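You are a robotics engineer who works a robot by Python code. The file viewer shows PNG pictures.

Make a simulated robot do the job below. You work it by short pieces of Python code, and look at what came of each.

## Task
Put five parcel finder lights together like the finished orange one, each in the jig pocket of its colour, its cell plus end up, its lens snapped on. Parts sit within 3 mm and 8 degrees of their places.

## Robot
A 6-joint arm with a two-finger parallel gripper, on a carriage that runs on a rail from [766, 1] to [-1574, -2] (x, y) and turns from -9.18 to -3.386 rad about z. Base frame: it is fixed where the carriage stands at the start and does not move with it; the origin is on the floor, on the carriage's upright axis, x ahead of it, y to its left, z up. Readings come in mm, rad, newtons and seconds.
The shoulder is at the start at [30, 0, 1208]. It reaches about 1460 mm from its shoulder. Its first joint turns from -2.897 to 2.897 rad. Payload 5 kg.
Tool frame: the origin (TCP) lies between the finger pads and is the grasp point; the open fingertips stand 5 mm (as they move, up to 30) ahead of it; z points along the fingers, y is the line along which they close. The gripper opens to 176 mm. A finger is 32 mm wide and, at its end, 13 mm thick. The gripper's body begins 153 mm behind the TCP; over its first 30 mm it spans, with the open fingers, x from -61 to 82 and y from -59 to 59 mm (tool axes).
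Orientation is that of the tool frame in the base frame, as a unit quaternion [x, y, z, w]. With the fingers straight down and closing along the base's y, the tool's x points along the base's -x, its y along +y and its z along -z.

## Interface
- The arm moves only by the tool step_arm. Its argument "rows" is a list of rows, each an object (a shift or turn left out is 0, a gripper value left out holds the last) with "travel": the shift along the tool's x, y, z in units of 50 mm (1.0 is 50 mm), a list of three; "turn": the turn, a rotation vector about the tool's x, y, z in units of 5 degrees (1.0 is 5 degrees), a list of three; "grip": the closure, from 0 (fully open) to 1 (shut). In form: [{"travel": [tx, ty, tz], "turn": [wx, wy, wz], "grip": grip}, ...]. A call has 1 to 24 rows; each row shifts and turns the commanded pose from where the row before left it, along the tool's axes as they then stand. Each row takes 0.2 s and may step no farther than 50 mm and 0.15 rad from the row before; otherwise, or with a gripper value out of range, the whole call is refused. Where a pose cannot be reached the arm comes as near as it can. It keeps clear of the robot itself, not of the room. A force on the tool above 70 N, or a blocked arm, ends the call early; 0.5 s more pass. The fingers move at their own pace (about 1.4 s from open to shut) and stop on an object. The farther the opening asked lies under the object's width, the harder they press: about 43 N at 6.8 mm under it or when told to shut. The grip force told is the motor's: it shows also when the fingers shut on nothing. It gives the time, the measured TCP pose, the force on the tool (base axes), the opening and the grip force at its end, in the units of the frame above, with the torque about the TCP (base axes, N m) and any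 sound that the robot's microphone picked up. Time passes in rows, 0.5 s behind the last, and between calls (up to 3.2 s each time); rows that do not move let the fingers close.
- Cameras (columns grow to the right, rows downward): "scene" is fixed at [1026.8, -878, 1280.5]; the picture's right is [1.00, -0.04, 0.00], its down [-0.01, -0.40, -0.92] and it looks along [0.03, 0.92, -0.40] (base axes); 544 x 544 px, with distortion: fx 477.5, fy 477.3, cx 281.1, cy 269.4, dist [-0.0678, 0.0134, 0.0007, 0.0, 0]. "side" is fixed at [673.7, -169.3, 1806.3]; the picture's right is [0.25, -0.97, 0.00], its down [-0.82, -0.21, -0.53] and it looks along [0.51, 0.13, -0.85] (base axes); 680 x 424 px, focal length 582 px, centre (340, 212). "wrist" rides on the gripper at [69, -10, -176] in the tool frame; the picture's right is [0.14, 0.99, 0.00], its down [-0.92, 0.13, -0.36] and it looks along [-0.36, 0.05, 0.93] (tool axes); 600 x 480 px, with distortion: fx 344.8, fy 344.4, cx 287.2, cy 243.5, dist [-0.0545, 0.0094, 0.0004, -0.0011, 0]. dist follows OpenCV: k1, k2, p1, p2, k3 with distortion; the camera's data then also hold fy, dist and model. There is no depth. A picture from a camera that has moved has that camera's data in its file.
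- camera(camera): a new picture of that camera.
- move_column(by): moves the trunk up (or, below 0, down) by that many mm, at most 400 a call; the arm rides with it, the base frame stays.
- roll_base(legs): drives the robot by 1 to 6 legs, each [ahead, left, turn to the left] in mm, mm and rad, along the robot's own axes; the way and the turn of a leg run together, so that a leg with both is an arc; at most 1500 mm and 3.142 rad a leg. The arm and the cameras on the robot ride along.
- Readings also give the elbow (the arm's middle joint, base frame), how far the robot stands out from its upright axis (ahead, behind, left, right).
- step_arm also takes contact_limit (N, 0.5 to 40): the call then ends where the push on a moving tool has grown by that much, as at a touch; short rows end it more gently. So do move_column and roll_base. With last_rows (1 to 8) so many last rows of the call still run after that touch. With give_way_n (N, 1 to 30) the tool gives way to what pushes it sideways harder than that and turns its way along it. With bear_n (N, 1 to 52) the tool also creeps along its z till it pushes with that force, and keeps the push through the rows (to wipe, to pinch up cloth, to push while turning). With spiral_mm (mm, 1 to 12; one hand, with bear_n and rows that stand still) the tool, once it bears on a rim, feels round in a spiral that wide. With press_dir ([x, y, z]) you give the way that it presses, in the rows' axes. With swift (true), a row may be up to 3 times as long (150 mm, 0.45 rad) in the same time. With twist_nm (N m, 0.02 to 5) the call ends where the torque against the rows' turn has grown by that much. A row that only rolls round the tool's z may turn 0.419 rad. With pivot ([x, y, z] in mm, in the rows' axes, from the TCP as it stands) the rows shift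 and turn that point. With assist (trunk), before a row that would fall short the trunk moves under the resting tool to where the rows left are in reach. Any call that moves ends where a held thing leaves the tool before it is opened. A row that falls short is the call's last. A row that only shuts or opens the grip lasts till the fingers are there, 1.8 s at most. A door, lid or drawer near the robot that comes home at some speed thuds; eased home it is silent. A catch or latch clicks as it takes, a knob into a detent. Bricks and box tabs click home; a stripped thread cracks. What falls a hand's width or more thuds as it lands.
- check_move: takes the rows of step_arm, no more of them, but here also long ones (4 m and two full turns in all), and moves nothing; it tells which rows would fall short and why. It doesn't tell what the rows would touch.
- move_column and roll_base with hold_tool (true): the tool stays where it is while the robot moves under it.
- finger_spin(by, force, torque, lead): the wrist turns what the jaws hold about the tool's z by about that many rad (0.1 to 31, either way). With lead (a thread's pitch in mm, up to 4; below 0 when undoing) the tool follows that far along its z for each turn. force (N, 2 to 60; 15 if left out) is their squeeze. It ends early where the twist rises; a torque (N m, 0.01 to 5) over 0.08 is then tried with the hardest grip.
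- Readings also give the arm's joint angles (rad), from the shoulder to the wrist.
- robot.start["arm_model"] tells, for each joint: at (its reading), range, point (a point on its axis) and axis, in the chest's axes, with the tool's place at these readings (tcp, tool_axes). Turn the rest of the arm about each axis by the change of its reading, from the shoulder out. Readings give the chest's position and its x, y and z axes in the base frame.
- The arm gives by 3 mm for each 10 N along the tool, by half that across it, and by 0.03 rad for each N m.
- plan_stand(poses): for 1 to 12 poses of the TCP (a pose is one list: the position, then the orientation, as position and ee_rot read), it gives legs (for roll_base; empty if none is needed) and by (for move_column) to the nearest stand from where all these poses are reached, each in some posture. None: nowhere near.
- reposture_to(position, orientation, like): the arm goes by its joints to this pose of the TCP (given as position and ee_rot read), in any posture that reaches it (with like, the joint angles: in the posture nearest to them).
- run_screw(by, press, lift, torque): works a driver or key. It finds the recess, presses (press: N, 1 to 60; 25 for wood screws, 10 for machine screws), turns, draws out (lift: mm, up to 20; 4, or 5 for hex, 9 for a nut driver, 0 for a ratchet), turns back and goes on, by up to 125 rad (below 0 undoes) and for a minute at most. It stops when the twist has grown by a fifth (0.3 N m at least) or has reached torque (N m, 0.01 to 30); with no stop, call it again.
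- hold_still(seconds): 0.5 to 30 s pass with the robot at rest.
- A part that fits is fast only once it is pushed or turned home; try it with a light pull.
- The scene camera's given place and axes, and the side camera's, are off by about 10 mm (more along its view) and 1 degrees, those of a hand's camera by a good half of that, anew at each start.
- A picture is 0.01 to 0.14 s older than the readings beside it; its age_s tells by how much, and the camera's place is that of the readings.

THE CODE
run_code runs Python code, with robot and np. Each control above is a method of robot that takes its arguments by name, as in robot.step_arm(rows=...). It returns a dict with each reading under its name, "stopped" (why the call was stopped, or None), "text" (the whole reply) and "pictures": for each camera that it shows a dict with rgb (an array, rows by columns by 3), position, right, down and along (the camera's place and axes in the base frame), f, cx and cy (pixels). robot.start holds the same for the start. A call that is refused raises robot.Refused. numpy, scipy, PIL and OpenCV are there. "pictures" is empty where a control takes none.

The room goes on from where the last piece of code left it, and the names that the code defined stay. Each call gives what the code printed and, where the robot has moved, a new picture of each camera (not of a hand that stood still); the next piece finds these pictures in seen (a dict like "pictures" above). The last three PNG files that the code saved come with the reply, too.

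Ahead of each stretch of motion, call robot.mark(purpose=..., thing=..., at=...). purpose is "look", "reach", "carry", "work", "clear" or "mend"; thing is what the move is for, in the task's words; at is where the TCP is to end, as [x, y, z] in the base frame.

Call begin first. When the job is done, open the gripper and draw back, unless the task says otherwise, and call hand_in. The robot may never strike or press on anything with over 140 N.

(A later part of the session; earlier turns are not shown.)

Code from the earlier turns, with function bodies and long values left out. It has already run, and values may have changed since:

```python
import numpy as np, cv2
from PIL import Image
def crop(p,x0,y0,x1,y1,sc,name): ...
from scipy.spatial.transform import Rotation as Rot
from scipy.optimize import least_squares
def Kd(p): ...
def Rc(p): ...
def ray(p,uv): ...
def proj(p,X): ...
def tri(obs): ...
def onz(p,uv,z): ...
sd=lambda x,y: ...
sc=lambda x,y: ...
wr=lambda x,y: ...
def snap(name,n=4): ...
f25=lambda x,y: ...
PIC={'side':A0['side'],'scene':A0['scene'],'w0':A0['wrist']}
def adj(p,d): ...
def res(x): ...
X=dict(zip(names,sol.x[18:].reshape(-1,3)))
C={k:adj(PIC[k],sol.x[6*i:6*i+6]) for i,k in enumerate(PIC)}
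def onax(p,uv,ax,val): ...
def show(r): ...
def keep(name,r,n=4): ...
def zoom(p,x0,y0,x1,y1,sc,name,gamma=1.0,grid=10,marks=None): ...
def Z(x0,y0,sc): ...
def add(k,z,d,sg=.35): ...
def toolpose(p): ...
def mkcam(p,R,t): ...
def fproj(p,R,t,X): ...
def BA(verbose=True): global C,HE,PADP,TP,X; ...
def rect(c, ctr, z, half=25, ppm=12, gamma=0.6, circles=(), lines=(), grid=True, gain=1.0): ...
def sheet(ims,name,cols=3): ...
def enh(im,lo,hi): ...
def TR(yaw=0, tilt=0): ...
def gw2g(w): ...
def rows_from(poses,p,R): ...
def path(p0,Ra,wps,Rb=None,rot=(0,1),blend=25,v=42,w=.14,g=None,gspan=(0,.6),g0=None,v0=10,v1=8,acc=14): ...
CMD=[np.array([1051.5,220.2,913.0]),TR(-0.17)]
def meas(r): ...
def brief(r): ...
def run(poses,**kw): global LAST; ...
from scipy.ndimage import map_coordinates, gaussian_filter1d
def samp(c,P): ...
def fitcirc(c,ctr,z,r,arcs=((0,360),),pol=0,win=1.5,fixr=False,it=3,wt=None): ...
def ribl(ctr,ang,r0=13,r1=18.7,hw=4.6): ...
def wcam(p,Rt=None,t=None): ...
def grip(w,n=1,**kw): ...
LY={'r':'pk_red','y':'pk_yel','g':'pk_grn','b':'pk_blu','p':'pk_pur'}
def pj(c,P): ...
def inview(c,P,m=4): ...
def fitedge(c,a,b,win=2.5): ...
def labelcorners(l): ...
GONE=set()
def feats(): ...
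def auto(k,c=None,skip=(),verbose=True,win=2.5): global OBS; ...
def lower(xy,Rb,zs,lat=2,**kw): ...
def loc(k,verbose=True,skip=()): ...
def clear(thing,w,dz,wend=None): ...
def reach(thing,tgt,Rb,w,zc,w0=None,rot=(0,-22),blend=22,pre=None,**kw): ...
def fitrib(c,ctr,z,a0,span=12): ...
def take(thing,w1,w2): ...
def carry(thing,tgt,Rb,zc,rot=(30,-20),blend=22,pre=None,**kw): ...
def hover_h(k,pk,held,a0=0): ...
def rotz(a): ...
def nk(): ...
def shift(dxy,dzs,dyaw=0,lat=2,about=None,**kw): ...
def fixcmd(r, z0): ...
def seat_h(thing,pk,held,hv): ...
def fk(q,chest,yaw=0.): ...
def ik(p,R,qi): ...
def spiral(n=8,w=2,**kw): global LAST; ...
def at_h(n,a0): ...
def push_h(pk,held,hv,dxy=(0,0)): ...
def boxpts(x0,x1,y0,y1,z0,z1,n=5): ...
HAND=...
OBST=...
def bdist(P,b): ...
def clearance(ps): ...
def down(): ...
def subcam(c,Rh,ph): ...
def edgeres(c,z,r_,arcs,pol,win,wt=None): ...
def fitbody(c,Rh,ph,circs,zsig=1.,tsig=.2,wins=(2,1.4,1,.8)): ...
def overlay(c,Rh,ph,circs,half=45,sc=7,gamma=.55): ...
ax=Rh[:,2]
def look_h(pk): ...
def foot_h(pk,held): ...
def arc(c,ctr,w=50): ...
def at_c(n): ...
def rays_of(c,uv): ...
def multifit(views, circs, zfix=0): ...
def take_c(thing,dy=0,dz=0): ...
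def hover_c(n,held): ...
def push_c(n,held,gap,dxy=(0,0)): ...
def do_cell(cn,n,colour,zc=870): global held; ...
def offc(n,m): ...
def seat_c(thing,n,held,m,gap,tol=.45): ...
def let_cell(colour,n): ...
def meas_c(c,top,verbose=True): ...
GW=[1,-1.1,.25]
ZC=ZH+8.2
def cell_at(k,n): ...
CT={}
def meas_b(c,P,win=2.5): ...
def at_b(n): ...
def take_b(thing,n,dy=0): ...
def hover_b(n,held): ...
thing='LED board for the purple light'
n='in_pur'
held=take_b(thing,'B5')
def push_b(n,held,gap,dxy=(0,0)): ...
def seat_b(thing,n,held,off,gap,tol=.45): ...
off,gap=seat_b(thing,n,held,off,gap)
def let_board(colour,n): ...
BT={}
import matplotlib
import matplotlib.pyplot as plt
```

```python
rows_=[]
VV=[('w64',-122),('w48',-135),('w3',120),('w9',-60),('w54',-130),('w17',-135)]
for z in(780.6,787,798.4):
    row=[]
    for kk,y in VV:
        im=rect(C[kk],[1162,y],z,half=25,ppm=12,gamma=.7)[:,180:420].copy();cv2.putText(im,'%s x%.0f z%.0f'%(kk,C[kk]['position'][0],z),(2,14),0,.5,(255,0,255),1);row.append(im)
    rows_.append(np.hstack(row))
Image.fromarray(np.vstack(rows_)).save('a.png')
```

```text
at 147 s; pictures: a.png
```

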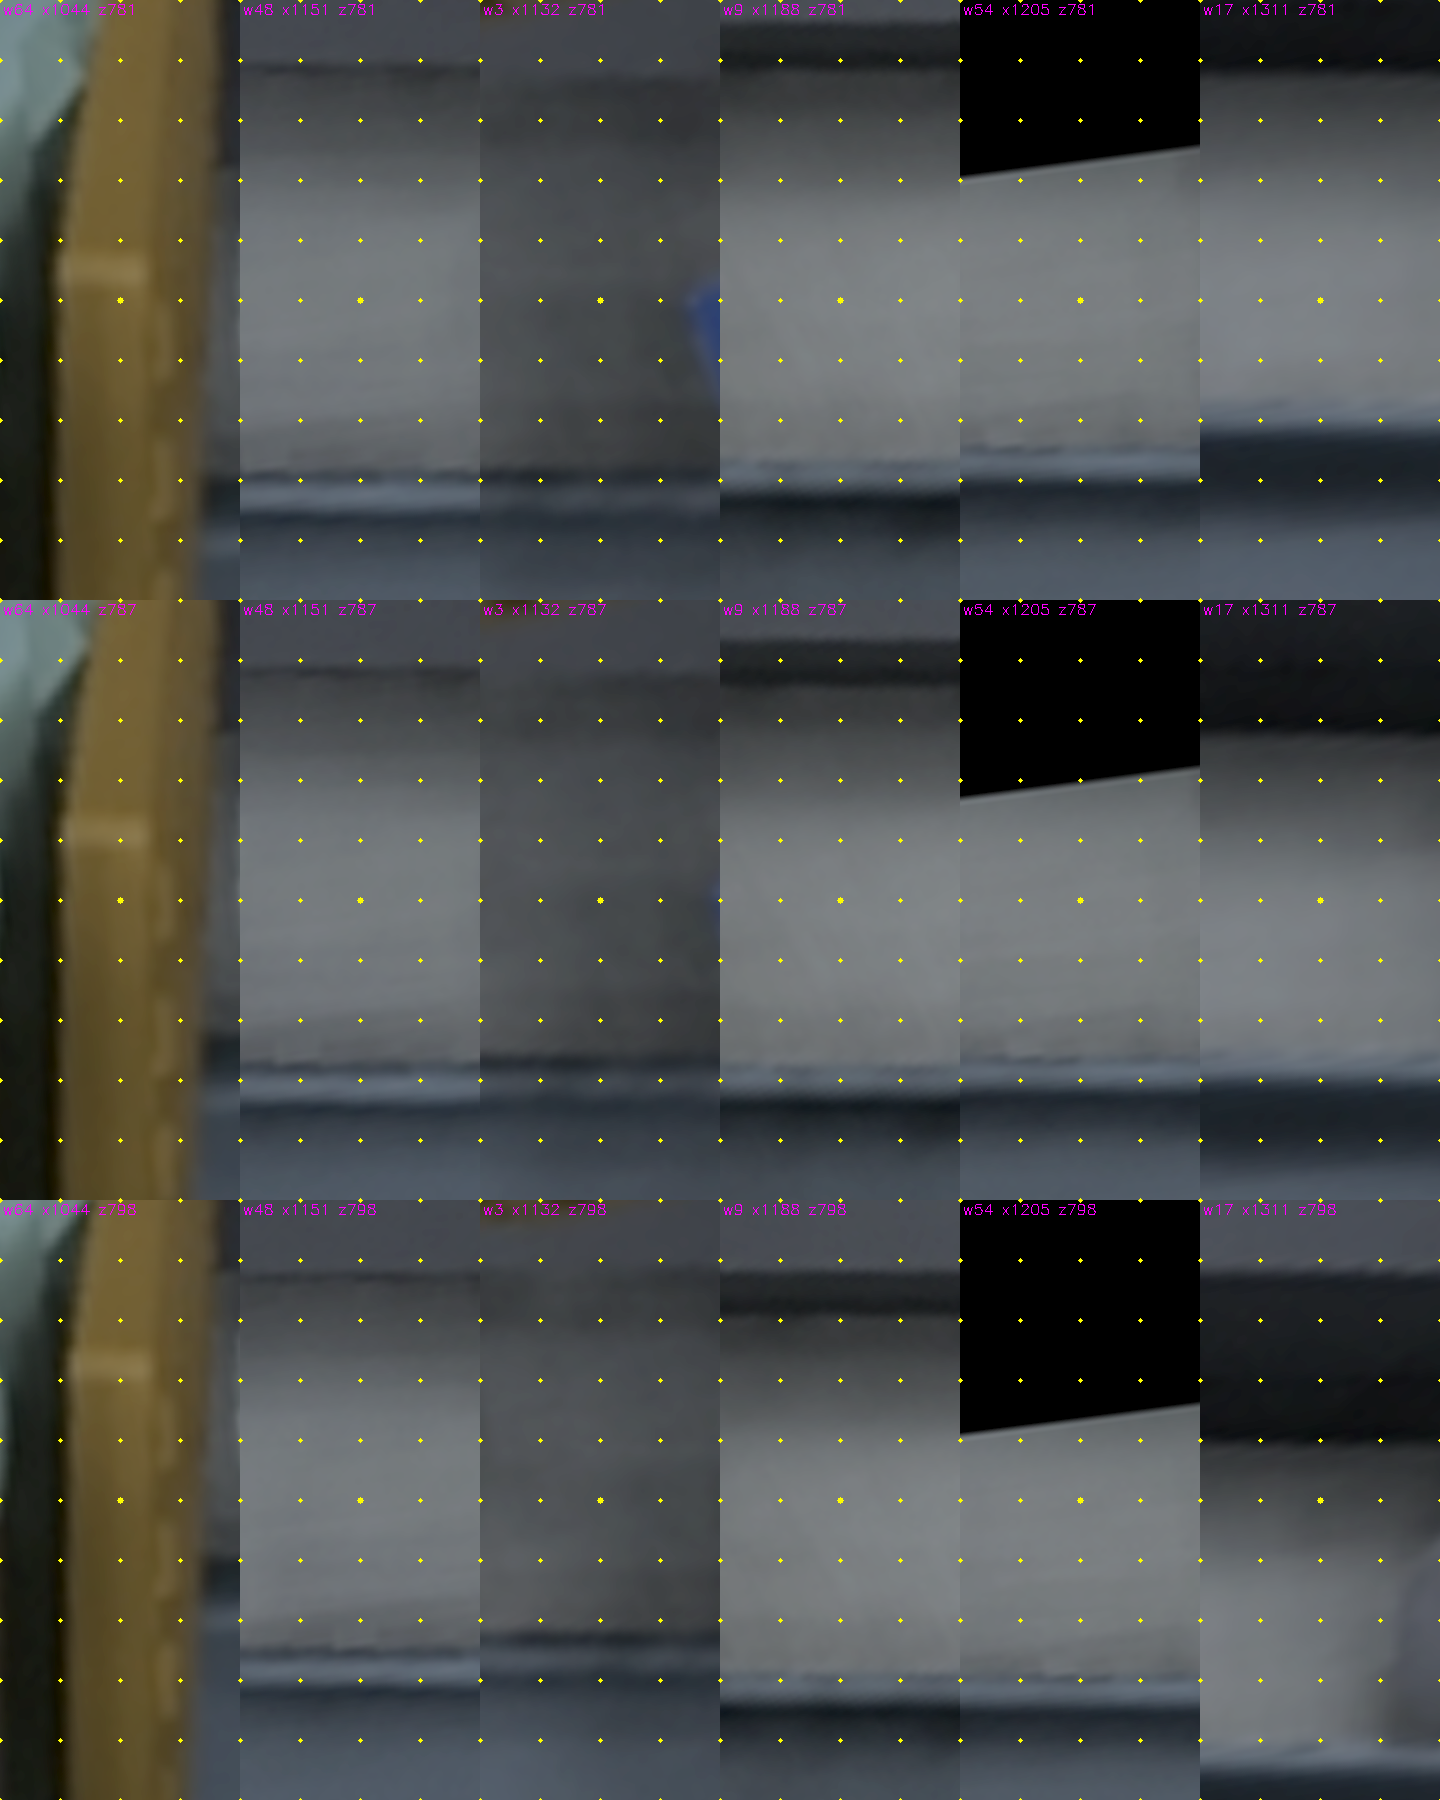

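```python
for kk,uv in [('w73',(300,371)),('w73',(520,391)),('w22',(385,150)),('w22',(440,280)),('w28',(300,356))]:
    c=C[kk];P=onz(c,uv,780.6);xs=np.arange(1465,1505,.25);I=samp(c,np.c_[xs,np.full_like(xs,P[1]),np.full_like(xs,780.6)]).mean(1);print(kk,P,'darkest at',xs[np.argmin(gaussian_filter1d(I,3))])
Rb=TR(0,-46);CORN=np.array([-16,0,28.3]);b=X['B4']
tgt=np.array([1162.5,b[1],782.5])-Rb@CORN;print(tgt)
ps=path(*CMD,[np.r_[tgt[:2],880],tgt+[0,0,9]],Rb,rot=(0,-30),blend=25,v1=5)
print(len(ps),clearance(ps),robot.check_move(rows=rows_from(ps,*CMD))['text'])
FING=np.vstack([boxpts(-16,16,s_*17,s_*31,-12,28.3,6) for s_ in(1,-1)]+[boxpts(-20,20,s_*17,s_*46,-90,-5,6) for s_ in(1,-1)])
def near(ps,items,F=None):
    F=FING if F is None else F;out={}
    for n_,(P,r_,zt) in items.items():
        d=1e9
        for p,R,_ in ps:
            Q=np.vstack([F,HAND])@R.T+p;d=min(d,np.hypot(np.maximum(np.linalg.norm(Q[:,:2]-P[:2],axis=1)-r_,0),np.maximum(Q[:,2]-zt,0)).min())
        out[n_]=round(d)
    return out
ITEMS={'pur':(CT['in_pur'],13.7,840),'blu':(CT['in_blu'],13.7,828),'grn':(CT['in_grn'],13.7,828),'or':(X['OR'],13.7,841),'l2':(X['l2'],13.7,819),'l3':(X['l3'],13.7,819)}
print(near(ps,ITEMS))
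```

```text
w73 [1490.66 -218.27  780.6 ] darkest at 1492.5
w73 [1488.5   -44.77  780.6 ] darkest at 1492.5
w22 [1491.91  140.04  780.6 ] darkest at 1492.5
w22 [1494.77   42.25  780.6 ] darkest at 1468.0
w28 [1503.32  179.03  780.6 ] darkest at 1491.25
[1171.74 -100.66  813.67]
9 ({'wall': 0, 'panel': 252, 'boxes': 267, 'hub': 401, 'shelf': 76}, np.float64(0.6)) every row is in reach
{'pur': 7, 'blu': 17, 'grn': 33, 'or': 84, 'l2': 76, 'l3': 67}
at 147 s; pictures: scene, wrist, side
```

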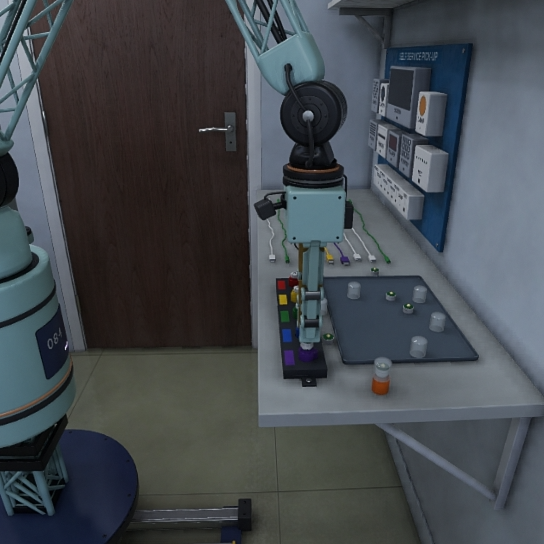

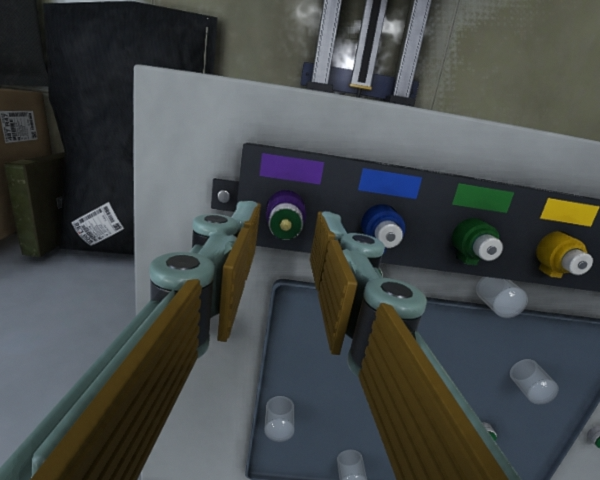

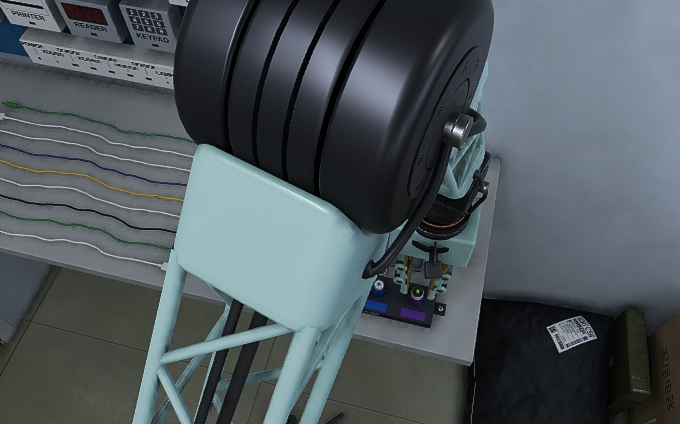

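```python
OBST['wall']=([1490,-2000,0],[3000,2000,3000])
thing='LED board for the blue light';n='in_blu'
Rb=TR(0,-45);tgt=np.array([1162.7,b[1],782.5])-Rb@CORN
r=reach(thing,tgt+[0,0,9],Rb,34,884,rot=(5,-25),blend=25)
k=nk();keep(k,r);c=loc(k,False);Rt,t=TP[k];m=meas_b(c,b,3);print('board',m[0],[q[0]-m[0] for q in m[1:]],'corner',t+Rt@CORN)
cp=[pj(c,t+Rt@np.array([x_,y_,28.3])) for x_ in(-15.6,15.6) for y_ in(-17.2,17.2)]
zoom(c,210,160,370,300,8,'a.png',.6,marks=cp);
```

```text
9 every row is in reach
t 149.1 pos [1172.3 -101.9  824. ] err [ 0.9  -1.24  1.18] rot err(deg) [-0.08 -0.23  0.41] {'stopped': None, 'wrist_force': [0.4, -0.2, -0.9], 'grip_width': 34.5, 'grip_force': 0.1, "joints allow a turn about the tool's z of": [2.967, -2.793]} M [-0.02, 0.01, -0.01] trunk -45.0
w79 tcp [1172.28 -101.68  823.35] corr [ 0.12 -0.18 -0.03] vs cmd [ 0.88 -1.02  0.53] [ 0.   -0.17  0.21] n 5 cost 2.6
board [1160.54 -101.11] [array([ 0.1 , -0.29]), array([-0.1 ,  0.29]), array([-0.97,  0.19])] corner [1163.67 -101.7   792.  ]
at 149 s; pictures: scene, wrist, side, a.png
```

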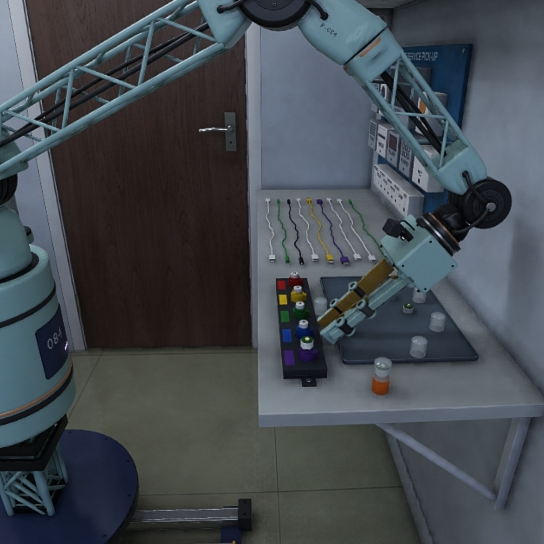

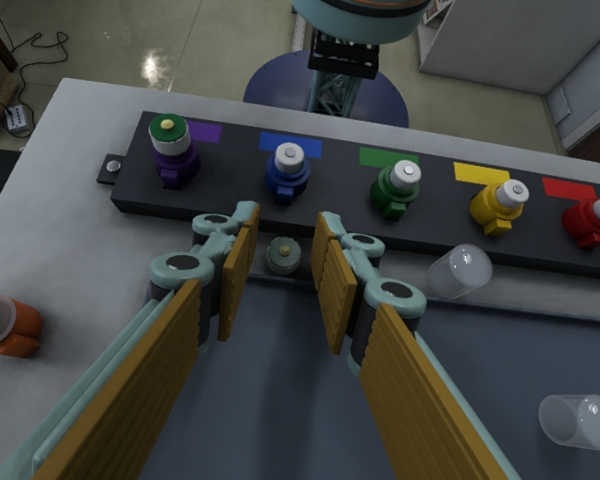

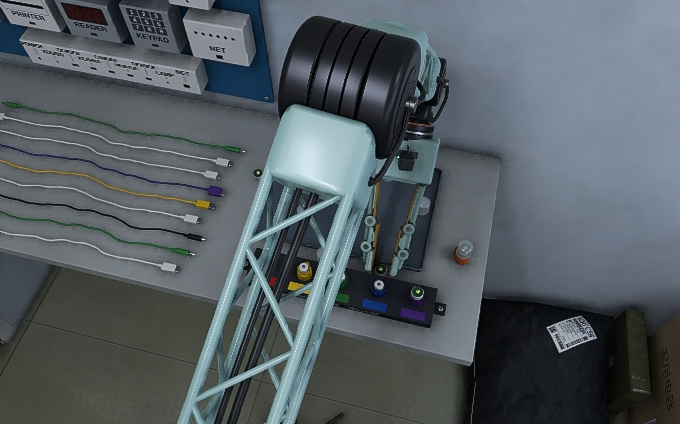

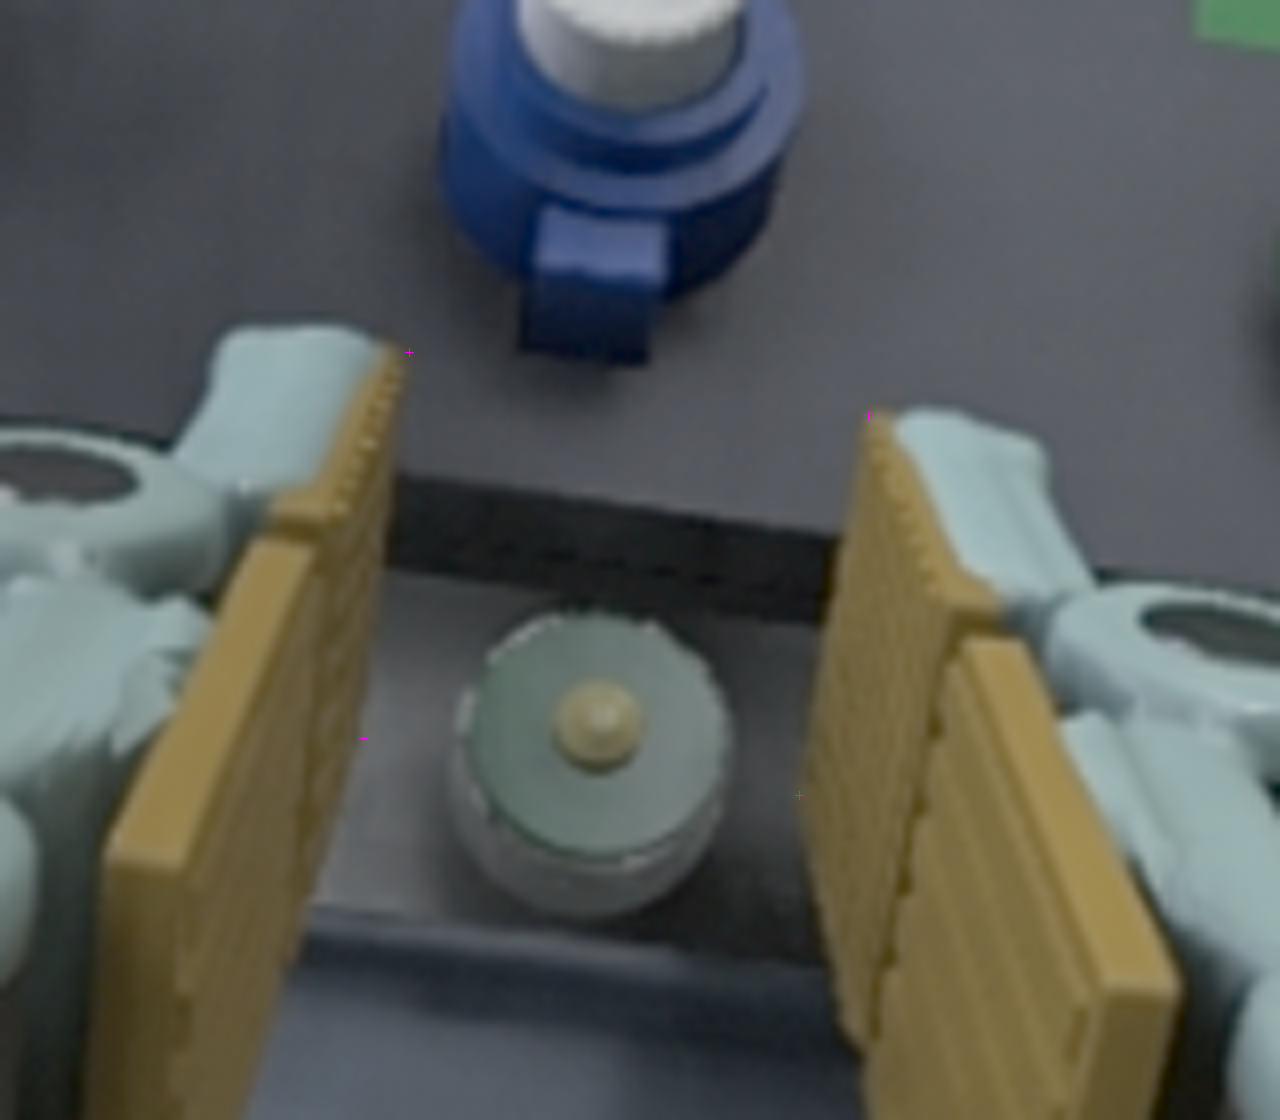

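```python
def loc2(k):
    # pose from all visible stretches of the label edges, plus the jig's long edges
    p=PIC[k];R_,t_=toolpose(p);c=C.get(k) or wcam(p);d0=np.zeros(6)
    for win in(1.8,1.):
        A_,N_,UV=[],[],[]
        for l in LY:
            Q=[X['L%s%d'%(l,i)] for i in range(4)];ctr=np.mean(Q,0)
            for i in range(4):
                a,b_=Q[i],Q[(i+1)%4];L=np.linalg.norm(b_-a);u=(b_-a)/L;nn=np.array([-u[1],u[0],0]);nn*=np.sign(nn@(a-ctr));tt=np.arange(1.5,L-1.4,1.5);B_=a+u*tt[:,None]
                B_=B_[[inview(c,q,6) for q in B_]]
                if not len(B_): continue
                d=np.arange(-win-1.5,win+1.51,.1);I=samp(c,B_[:,None]+nn*d[None,:,None]);S=np.linalg.norm(gaussian_filter1d(I,2.5,axis=1,order=1),axis=2);S[:,:15]=0;S[:,-15:]=0
                j=np.clip(S.argmax(1),16,len(d)-17);ii=np.arange(len(B_));e=d[j]+.05*(S[ii,j-1]-S[ii,j+1])/np.minimum(S[ii,j-1]-2*S[ii,j]+S[ii,j+1],-1e-9)
                ins,out=I[ii,j-14],I[ii,j+14];sat=lambda v:(v.max(1)-v.min(1))/(v.max(1)+1)
                ok=(sat(ins)>.45)&(sat(out)<.33)&(out.mean(1)<75)&(np.abs(e)<win)&(np.linalg.norm(ins-np.median(ins,0),axis=1)<14)&(S[ii,j]>.8)
                if ok.sum()>=3: A_+=list(B_[ok]);N_+=[nn]*ok.sum();UV+=list(pj(c,B_[ok]+nn*e[ok,None]))
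        A_,N_,UV=map(np.array,(A_,N_,UV));K,dd=Kd(p);nr=cv2.undistortPoints(UV[:,None],K,dd)[:,0];V=np.c_[nr,np.ones(len(nr))]
        def res(d):
            R=Rot.from_rotvec(d[3:]).as_matrix()@R_;o=t_+d[:3]+R@HE[1];W=V@(R@HE[0]).T;P=o+W*((A_[:,2]-o[2])/W[:,2])[:,None]
            return np.r_[((P-A_)*N_).sum(1)/.3,d[:3]/.6,d[3:]/.0015]
        s_=least_squares(res,d0,x_scale=[1,1,1,.002,.002,.002],loss='cauchy');d0=s_.x
        TP[k]=(Rot.from_rotvec(d0[3:]).as_matrix()@R_,t_+d0[:3]);c=C[k]=wcam(p,*TP[k])
    print(k,'loc2',TP[k][1],'corr',d0[:3],'vs cmd',TP[k][1]-CMD[0],'n',len(A_),'med %.2f'%(np.median(np.abs(s_.fun))*.3));return c
c=loc2(k);Rt,t=TP[k];print('corner',t+Rt@CORN,[ (n_,cell_at(k,n_)[0][0]-CT[n_][:2]) for n_ in('in_blu','in_grn','in_yel')])
print('LED',fitcirc(c,b,b[2]+2.4,3.6,pol=-1,wt=[1,0,-.8],win=2))
cn=t+Rt@CORN;dz=cn[2]-782.6
robot.mark(purpose='reach',thing=thing,at=tgt.tolist())
r=shift([(1162.5-cn[0])*.7,(b[1]-cn[1])*.5],[2,4.2,6.2,7.8,dz-.6,dz],contact_limit=3)
k=nk();keep(k,r);c=loc2(k);Rt,t=TP[k];print('corner',t+Rt@CORN);led=fitcirc(c,b,b[2]+2.4,3.6,pol=-1,wt=[1,0,-.8],win=2);print('LED',led)
zoom(c,210,160,370,300,8,'a.png',.6);zoom(snap('scene',3),290,295,370,365,12,'b.png',.7);
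```

```text
w79 loc2 [1172.09 -101.66  823.16] corr [-0.07 -0.17 -0.22] vs cmd [ 0.69 -1.    0.34] n 191 med 0.08
corner [1163.48 -101.67  791.81] [('in_blu', array([-0.2 , -0.25])), ('in_grn', array([-0.12, -0.13])), ('in_yel', array([-0.22,  0.03]))]
LED (array([1159.52, -100.85]), np.float64(3.384676875520761), 0.05887865928334768, 1.0)
t 150.5 pos [1170.  -101.4  813.1] err [-0.71 -1.25 -0.51] rot err(deg) [-0.08 -0.23  0.41] {'stopped': None, 'wrist_force': [-1.0, 0.0, -0.6], 'grip_width': 34.5, 'grip_force': 0.1, "joints allow a turn about the tool's z of": [2.967, -2.793]} M [0.0, -0.02, 0.0] trunk -45.0
w80 loc2 [1171.15 -100.92  813.26] corr [ 0.64  0.36 -0.03] vs cmd [ 0.43 -0.77 -0.35] n 193 med 0.08
corner [1162.55 -100.95  781.91]
LED (array([1159.68, -100.68]), np.float64(3.314133703601013), 0.09533528223461785, 0.8888888888888888)
at 150 s; pictures: scene, wrist, side, a.png, b.png
```

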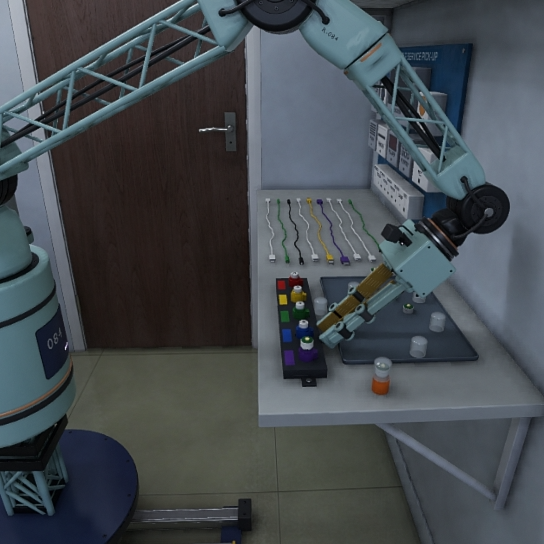

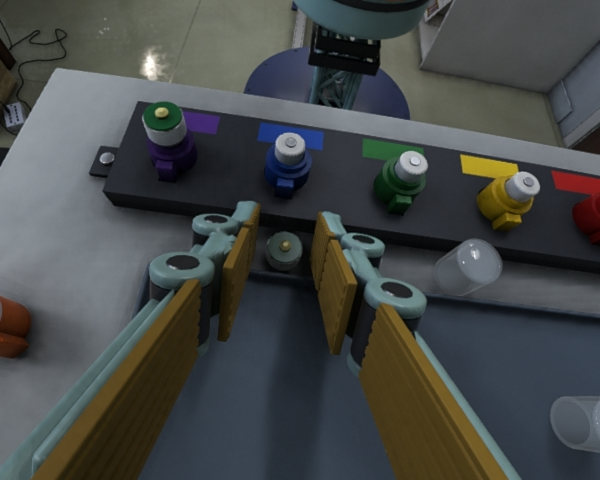

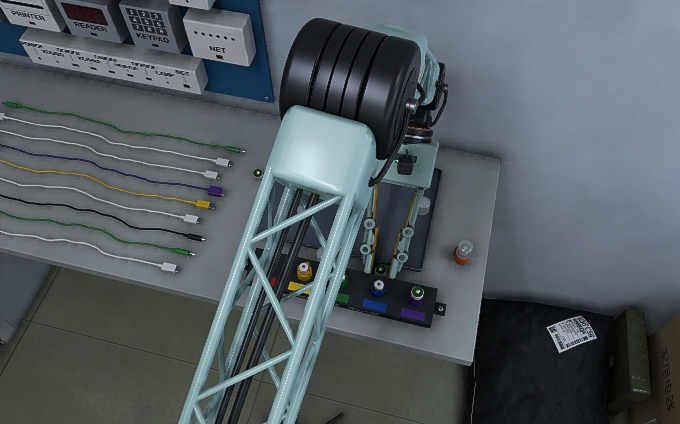

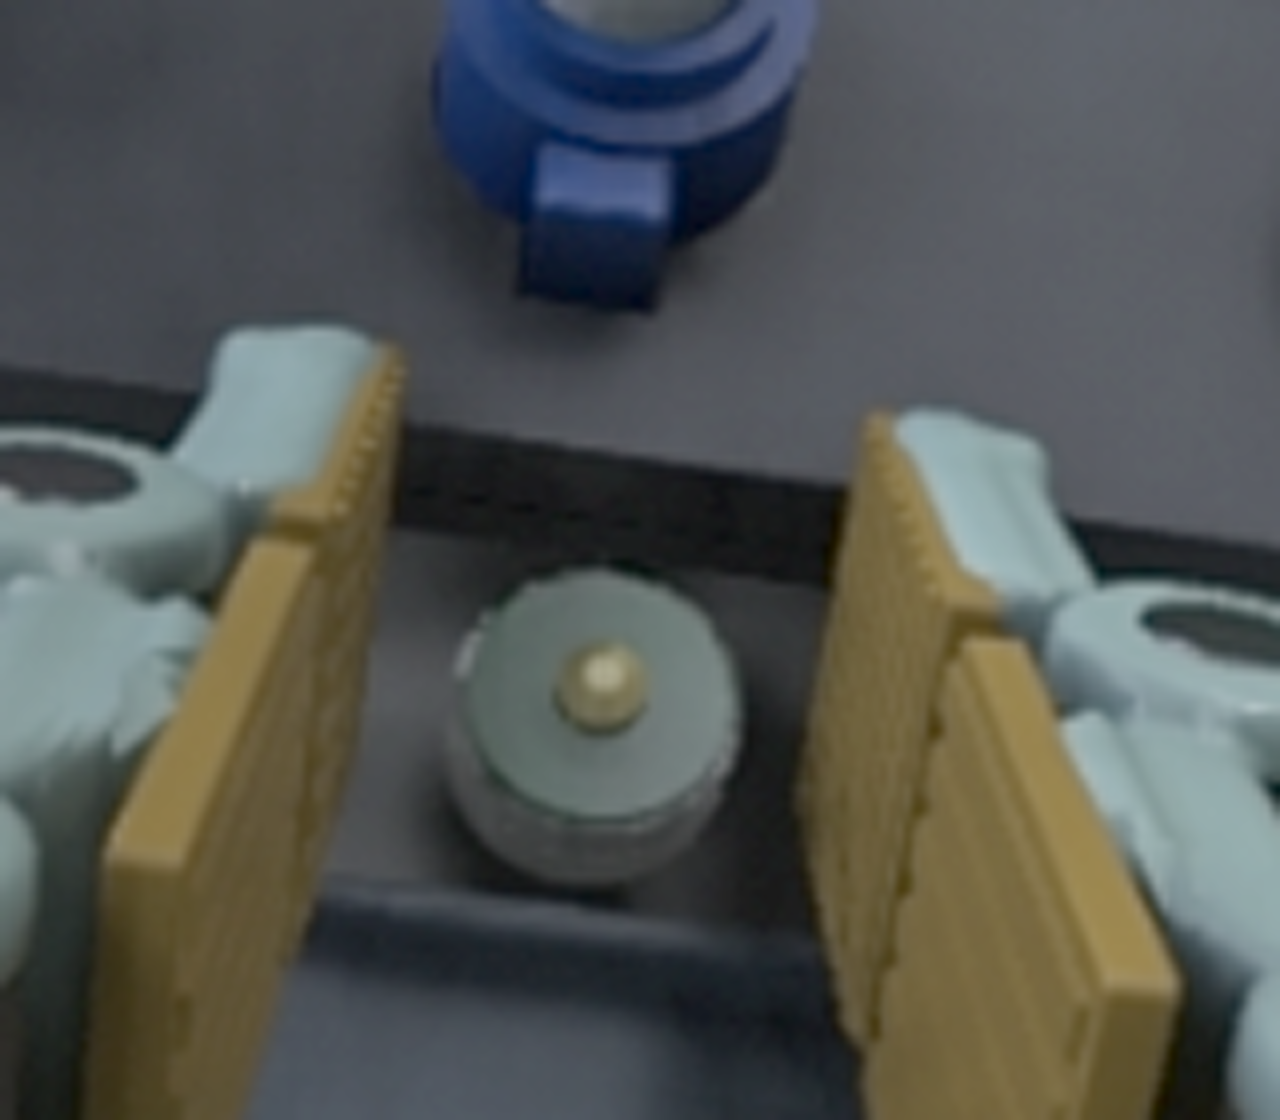

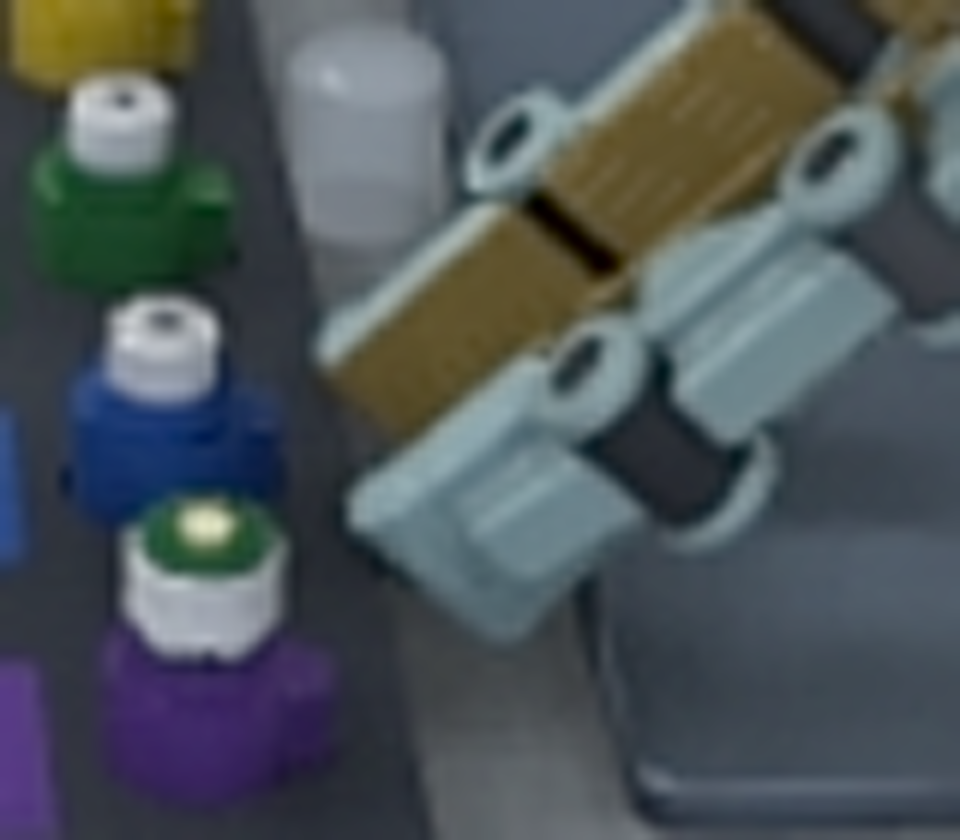

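```python
GONE.add('B4')
def meas_b2(c,P):
    led=fitcirc(c,P,P[2]+2.4,3.5,pol=-1,wt=[1,0,-.8],win=1.5,fixr=True)
    near=fitcirc(c,P,P[2]-.5,9.9,arcs=arc(c,P,65),pol=1,wt=GW,win=1.3,fixr=True)
    ft=fitcirc(c,P,P[2]-10.2,11.1,arcs=arc(c,P,55),pol=-1,win=1.3,fixr=True)
    return led,near,ft
r=run([(CMD[0],CMD[1],gw2g(26)),(CMD[0],CMD[1],gw2g(14))]);assert 20<r['grip_width']<24.5
k=nk();keep(k,r);c=loc2(k);Rt,t=TP[k];m=meas_b2(c,b);print(m)
P=np.r_[b[0]-.1,np.mean([q[0][1] for q in m]),b[2]];held=Rt.T@(P-t);MOFF=[q[0]-P[:2] for q in m];print(held,MOFF)
ims=[rect(c,P,P[2],half=22,ppm=12,circles=[10.1]),rect(c,P,P[2]-10.2,half=22,ppm=12,circles=[11.1])]
tg=np.r_[CT[n][:2]+[-.1,-.1],ZC+10.2+3.8]-CMD[1]@held
r=carry(thing,tg,CMD[1],tg[2]+12,blend=11)
def hover_b2(n,held):
    k=nk();keep(k,LAST);c=loc2(k);Rt,t=TP[k];P=t+Rt@held;m=meas_b2(c,P);gap=P[2]-10.2-ZC;tg=CT[n][:2]+[-.1,-.1]
    print('gap %.1f'%gap,'rigid off',P[:2]-tg,'seen',[(q[0]-o-tg,round(q[2],2)) for q,o in zip(m,MOFF)])
    sheet(ims+[rect(c,P,P[2],half=22,ppm=12,circles=[10.1]),rect(c,P,P[2]-10.2,half=22,ppm=12,circles=[11.1])],'a.png',2)
    return tg-P[:2],gap,k
off,gap,k=hover_b2(n,held)
```

```text
t 151.6 pos [1169.9 -101.4  813.2] err [-0.81 -1.25 -0.41] rot err(deg) [-0.08 -0.23  0.41] {'stopped': None, 'wrist_force': [-0.6, -0.2, 0.4], 'mean force': [0.01, -0.05, 0.11], 'grip_width': 21.5, 'grip_force': 42.2, "joints allow a turn about the tool's z of": [2.967, -2.793]} M [0.03, -0.01, 0.02] trunk -45.0
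w81 loc2 [1171.07 -100.88  813.41] corr [0.66 0.41 0.03] vs cmd [ 0.36 -0.73 -0.2 ] n 197 med 0.08
((array([1159.65, -101.27]), 3.5, 0.15142016939682335, 1.0), (array([1160.92, -100.8 ]), 9.9, 0.18140845137796102, 0.9090909090909091), (array([1160.23, -101.19]), 11.1, 0.046515659622087036, 1.0))
[-8.17 -0.16 24.21] [array([-0.16, -0.18]), array([1.1 , 0.28]), array([ 0.42, -0.1 ])]
6 every row is in reach
t 153.2 pos [1122.3 -105.9  863.4] err [-0.54 -0.04 -0.2 ] rot err(deg) [-0.08 -0.08  0.41] {'stopped': None, 'wrist_force': [-0.6, 0.3, 0.0], 'grip_width': 21.5, 'grip_force': 40.7, "joints allow a turn about the tool's z of": [2.967, -2.793]} M [0.01, 0.08, 0.0] trunk -45.0
w82 loc2 [1122.22 -105.41  863.26] corr [-0.37  0.28  0.14] vs cmd [-0.62  0.45 -0.34] n 219 med 0.08
gap 3.4 rigid off [-0.59  0.4 ] seen [(array([-0.64,  0.43]), 0.13), (array([-0.43,  0.28]), 0.12), (array([-0.69,  0.51]), 0.11)]
at 153 s; pictures: scene, wrist, side, a.png
```

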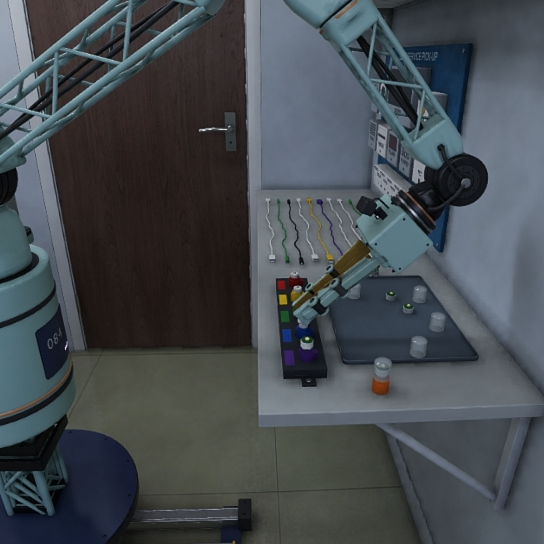

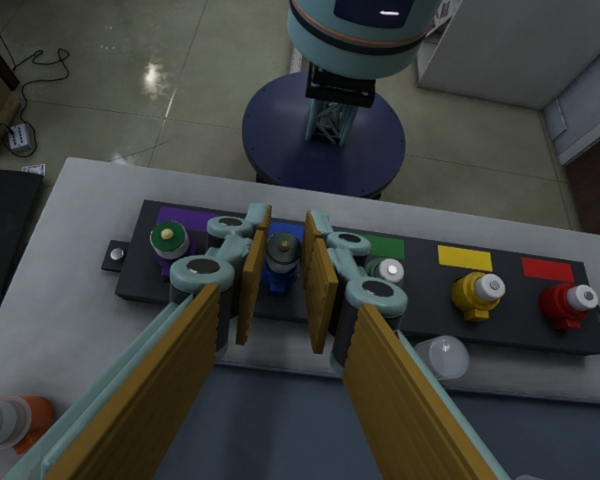

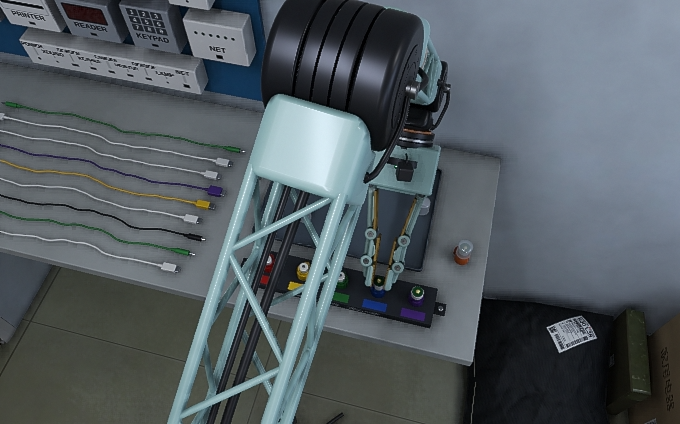

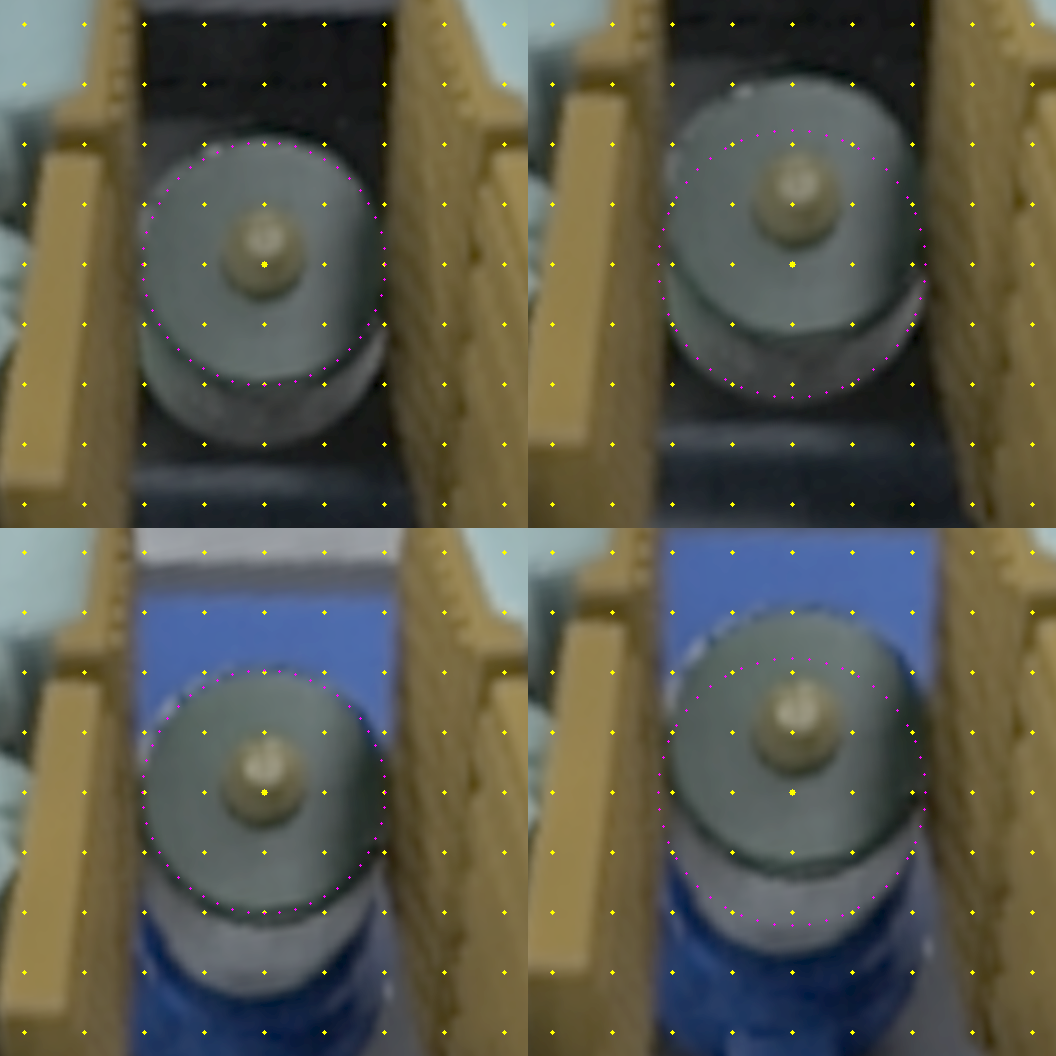

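```python
hover_b1=hover_b;hover_b=hover_b2
off,gap=seat_b(thing,n,held,off,gap)
hover_b=hover_b1
```

```text
t 153.8 pos [1123.5 -105.9  861.6] err [ 0.31  0.2  -0.34] rot err(deg) [ 0.03 -0.23  0.36] {'stopped': None, 'wrist_force': [-0.4, 0.3, -0.4], 'grip_width': 21.5, 'grip_force': 41.5, "joints allow a turn about the tool's z of": [2.967, -2.793]} M [-0.01, 0.03, 0.0] trunk -45.0
w83 loc2 [1123.26 -105.66  861.84] corr [ 0.25  0.52 -0.21] vs cmd [ 0.07  0.43 -0.1 ] n 225 med 0.07
gap 2.0 rigid off [0.49 0.16] seen [(array([0.63, 0.35]), 0.11), (array([ 0.66, -0.07]), 0.06), (array([0.61, 0.23]), 0.08)]
t 154.3 pos [1123.4 -106.6  862. ] err [ 0.5  -0.5   0.49] rot err(deg) [ 0.03 -0.23  0.36] {'stopped': None, 'wrist_force': [0.8, -0.3, -0.5], 'grip_width': 21.5, 'grip_force': 41.5, "joints allow a turn about the tool's z of": [2.967, -2.793]} M [0.01, 0.03, 0.0] trunk -45.0
w84 loc2 [1123.21 -105.66  860.69] corr [-0.08  0.29 -0.58] vs cmd [ 0.31  0.43 -0.81] n 227 med 0.07
gap 0.9 rigid off [0.43 0.17] seen [(array([0.51, 0.31]), 0.14), (array([ 0.56, -0.14]), 0.07), (array([0.46, 0.22]), 0.04)]
t 156.5 pos [1123.2 -106.5  856.6] err [ 0.47 -0.4   2.26] rot err(deg) [ 0.03 -0.23  0.36] {'stopped': "stopped in row 8: the force on the tool changed by as much as was asked; the commanded pose now lies on the row's line, as far along as the tool got", 'wrist_force': [-0.5, -0.1, 0.0], 'grip_width': 21.5, 'grip_force': 41.0, "joints allow a turn about the tool's z of": [2.967, -2.793], 'stopped in row 8': "the force on the tool changed by as much as was asked; the commanded pose now lies on the row's line, as far along as the tool got"} M [-0.02, -0.02, 0.0] trunk -45.0
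w85 loc2 [1122.35 -106.05  856.08] corr [ 0.31  0.23 -0.42] vs cmd [-0.38  0.05  1.75] n 228 med 0.07
gap -3.8 rigid off [-0.4  -0.22] seen [(array([-0.24,  0.09]), 0.17), (array([-0.23, -0.45]), 0.1), (array([-0.41, -0.16]), 0.06)]
at 156 s; pictures: scene, wrist, side, a.png
```

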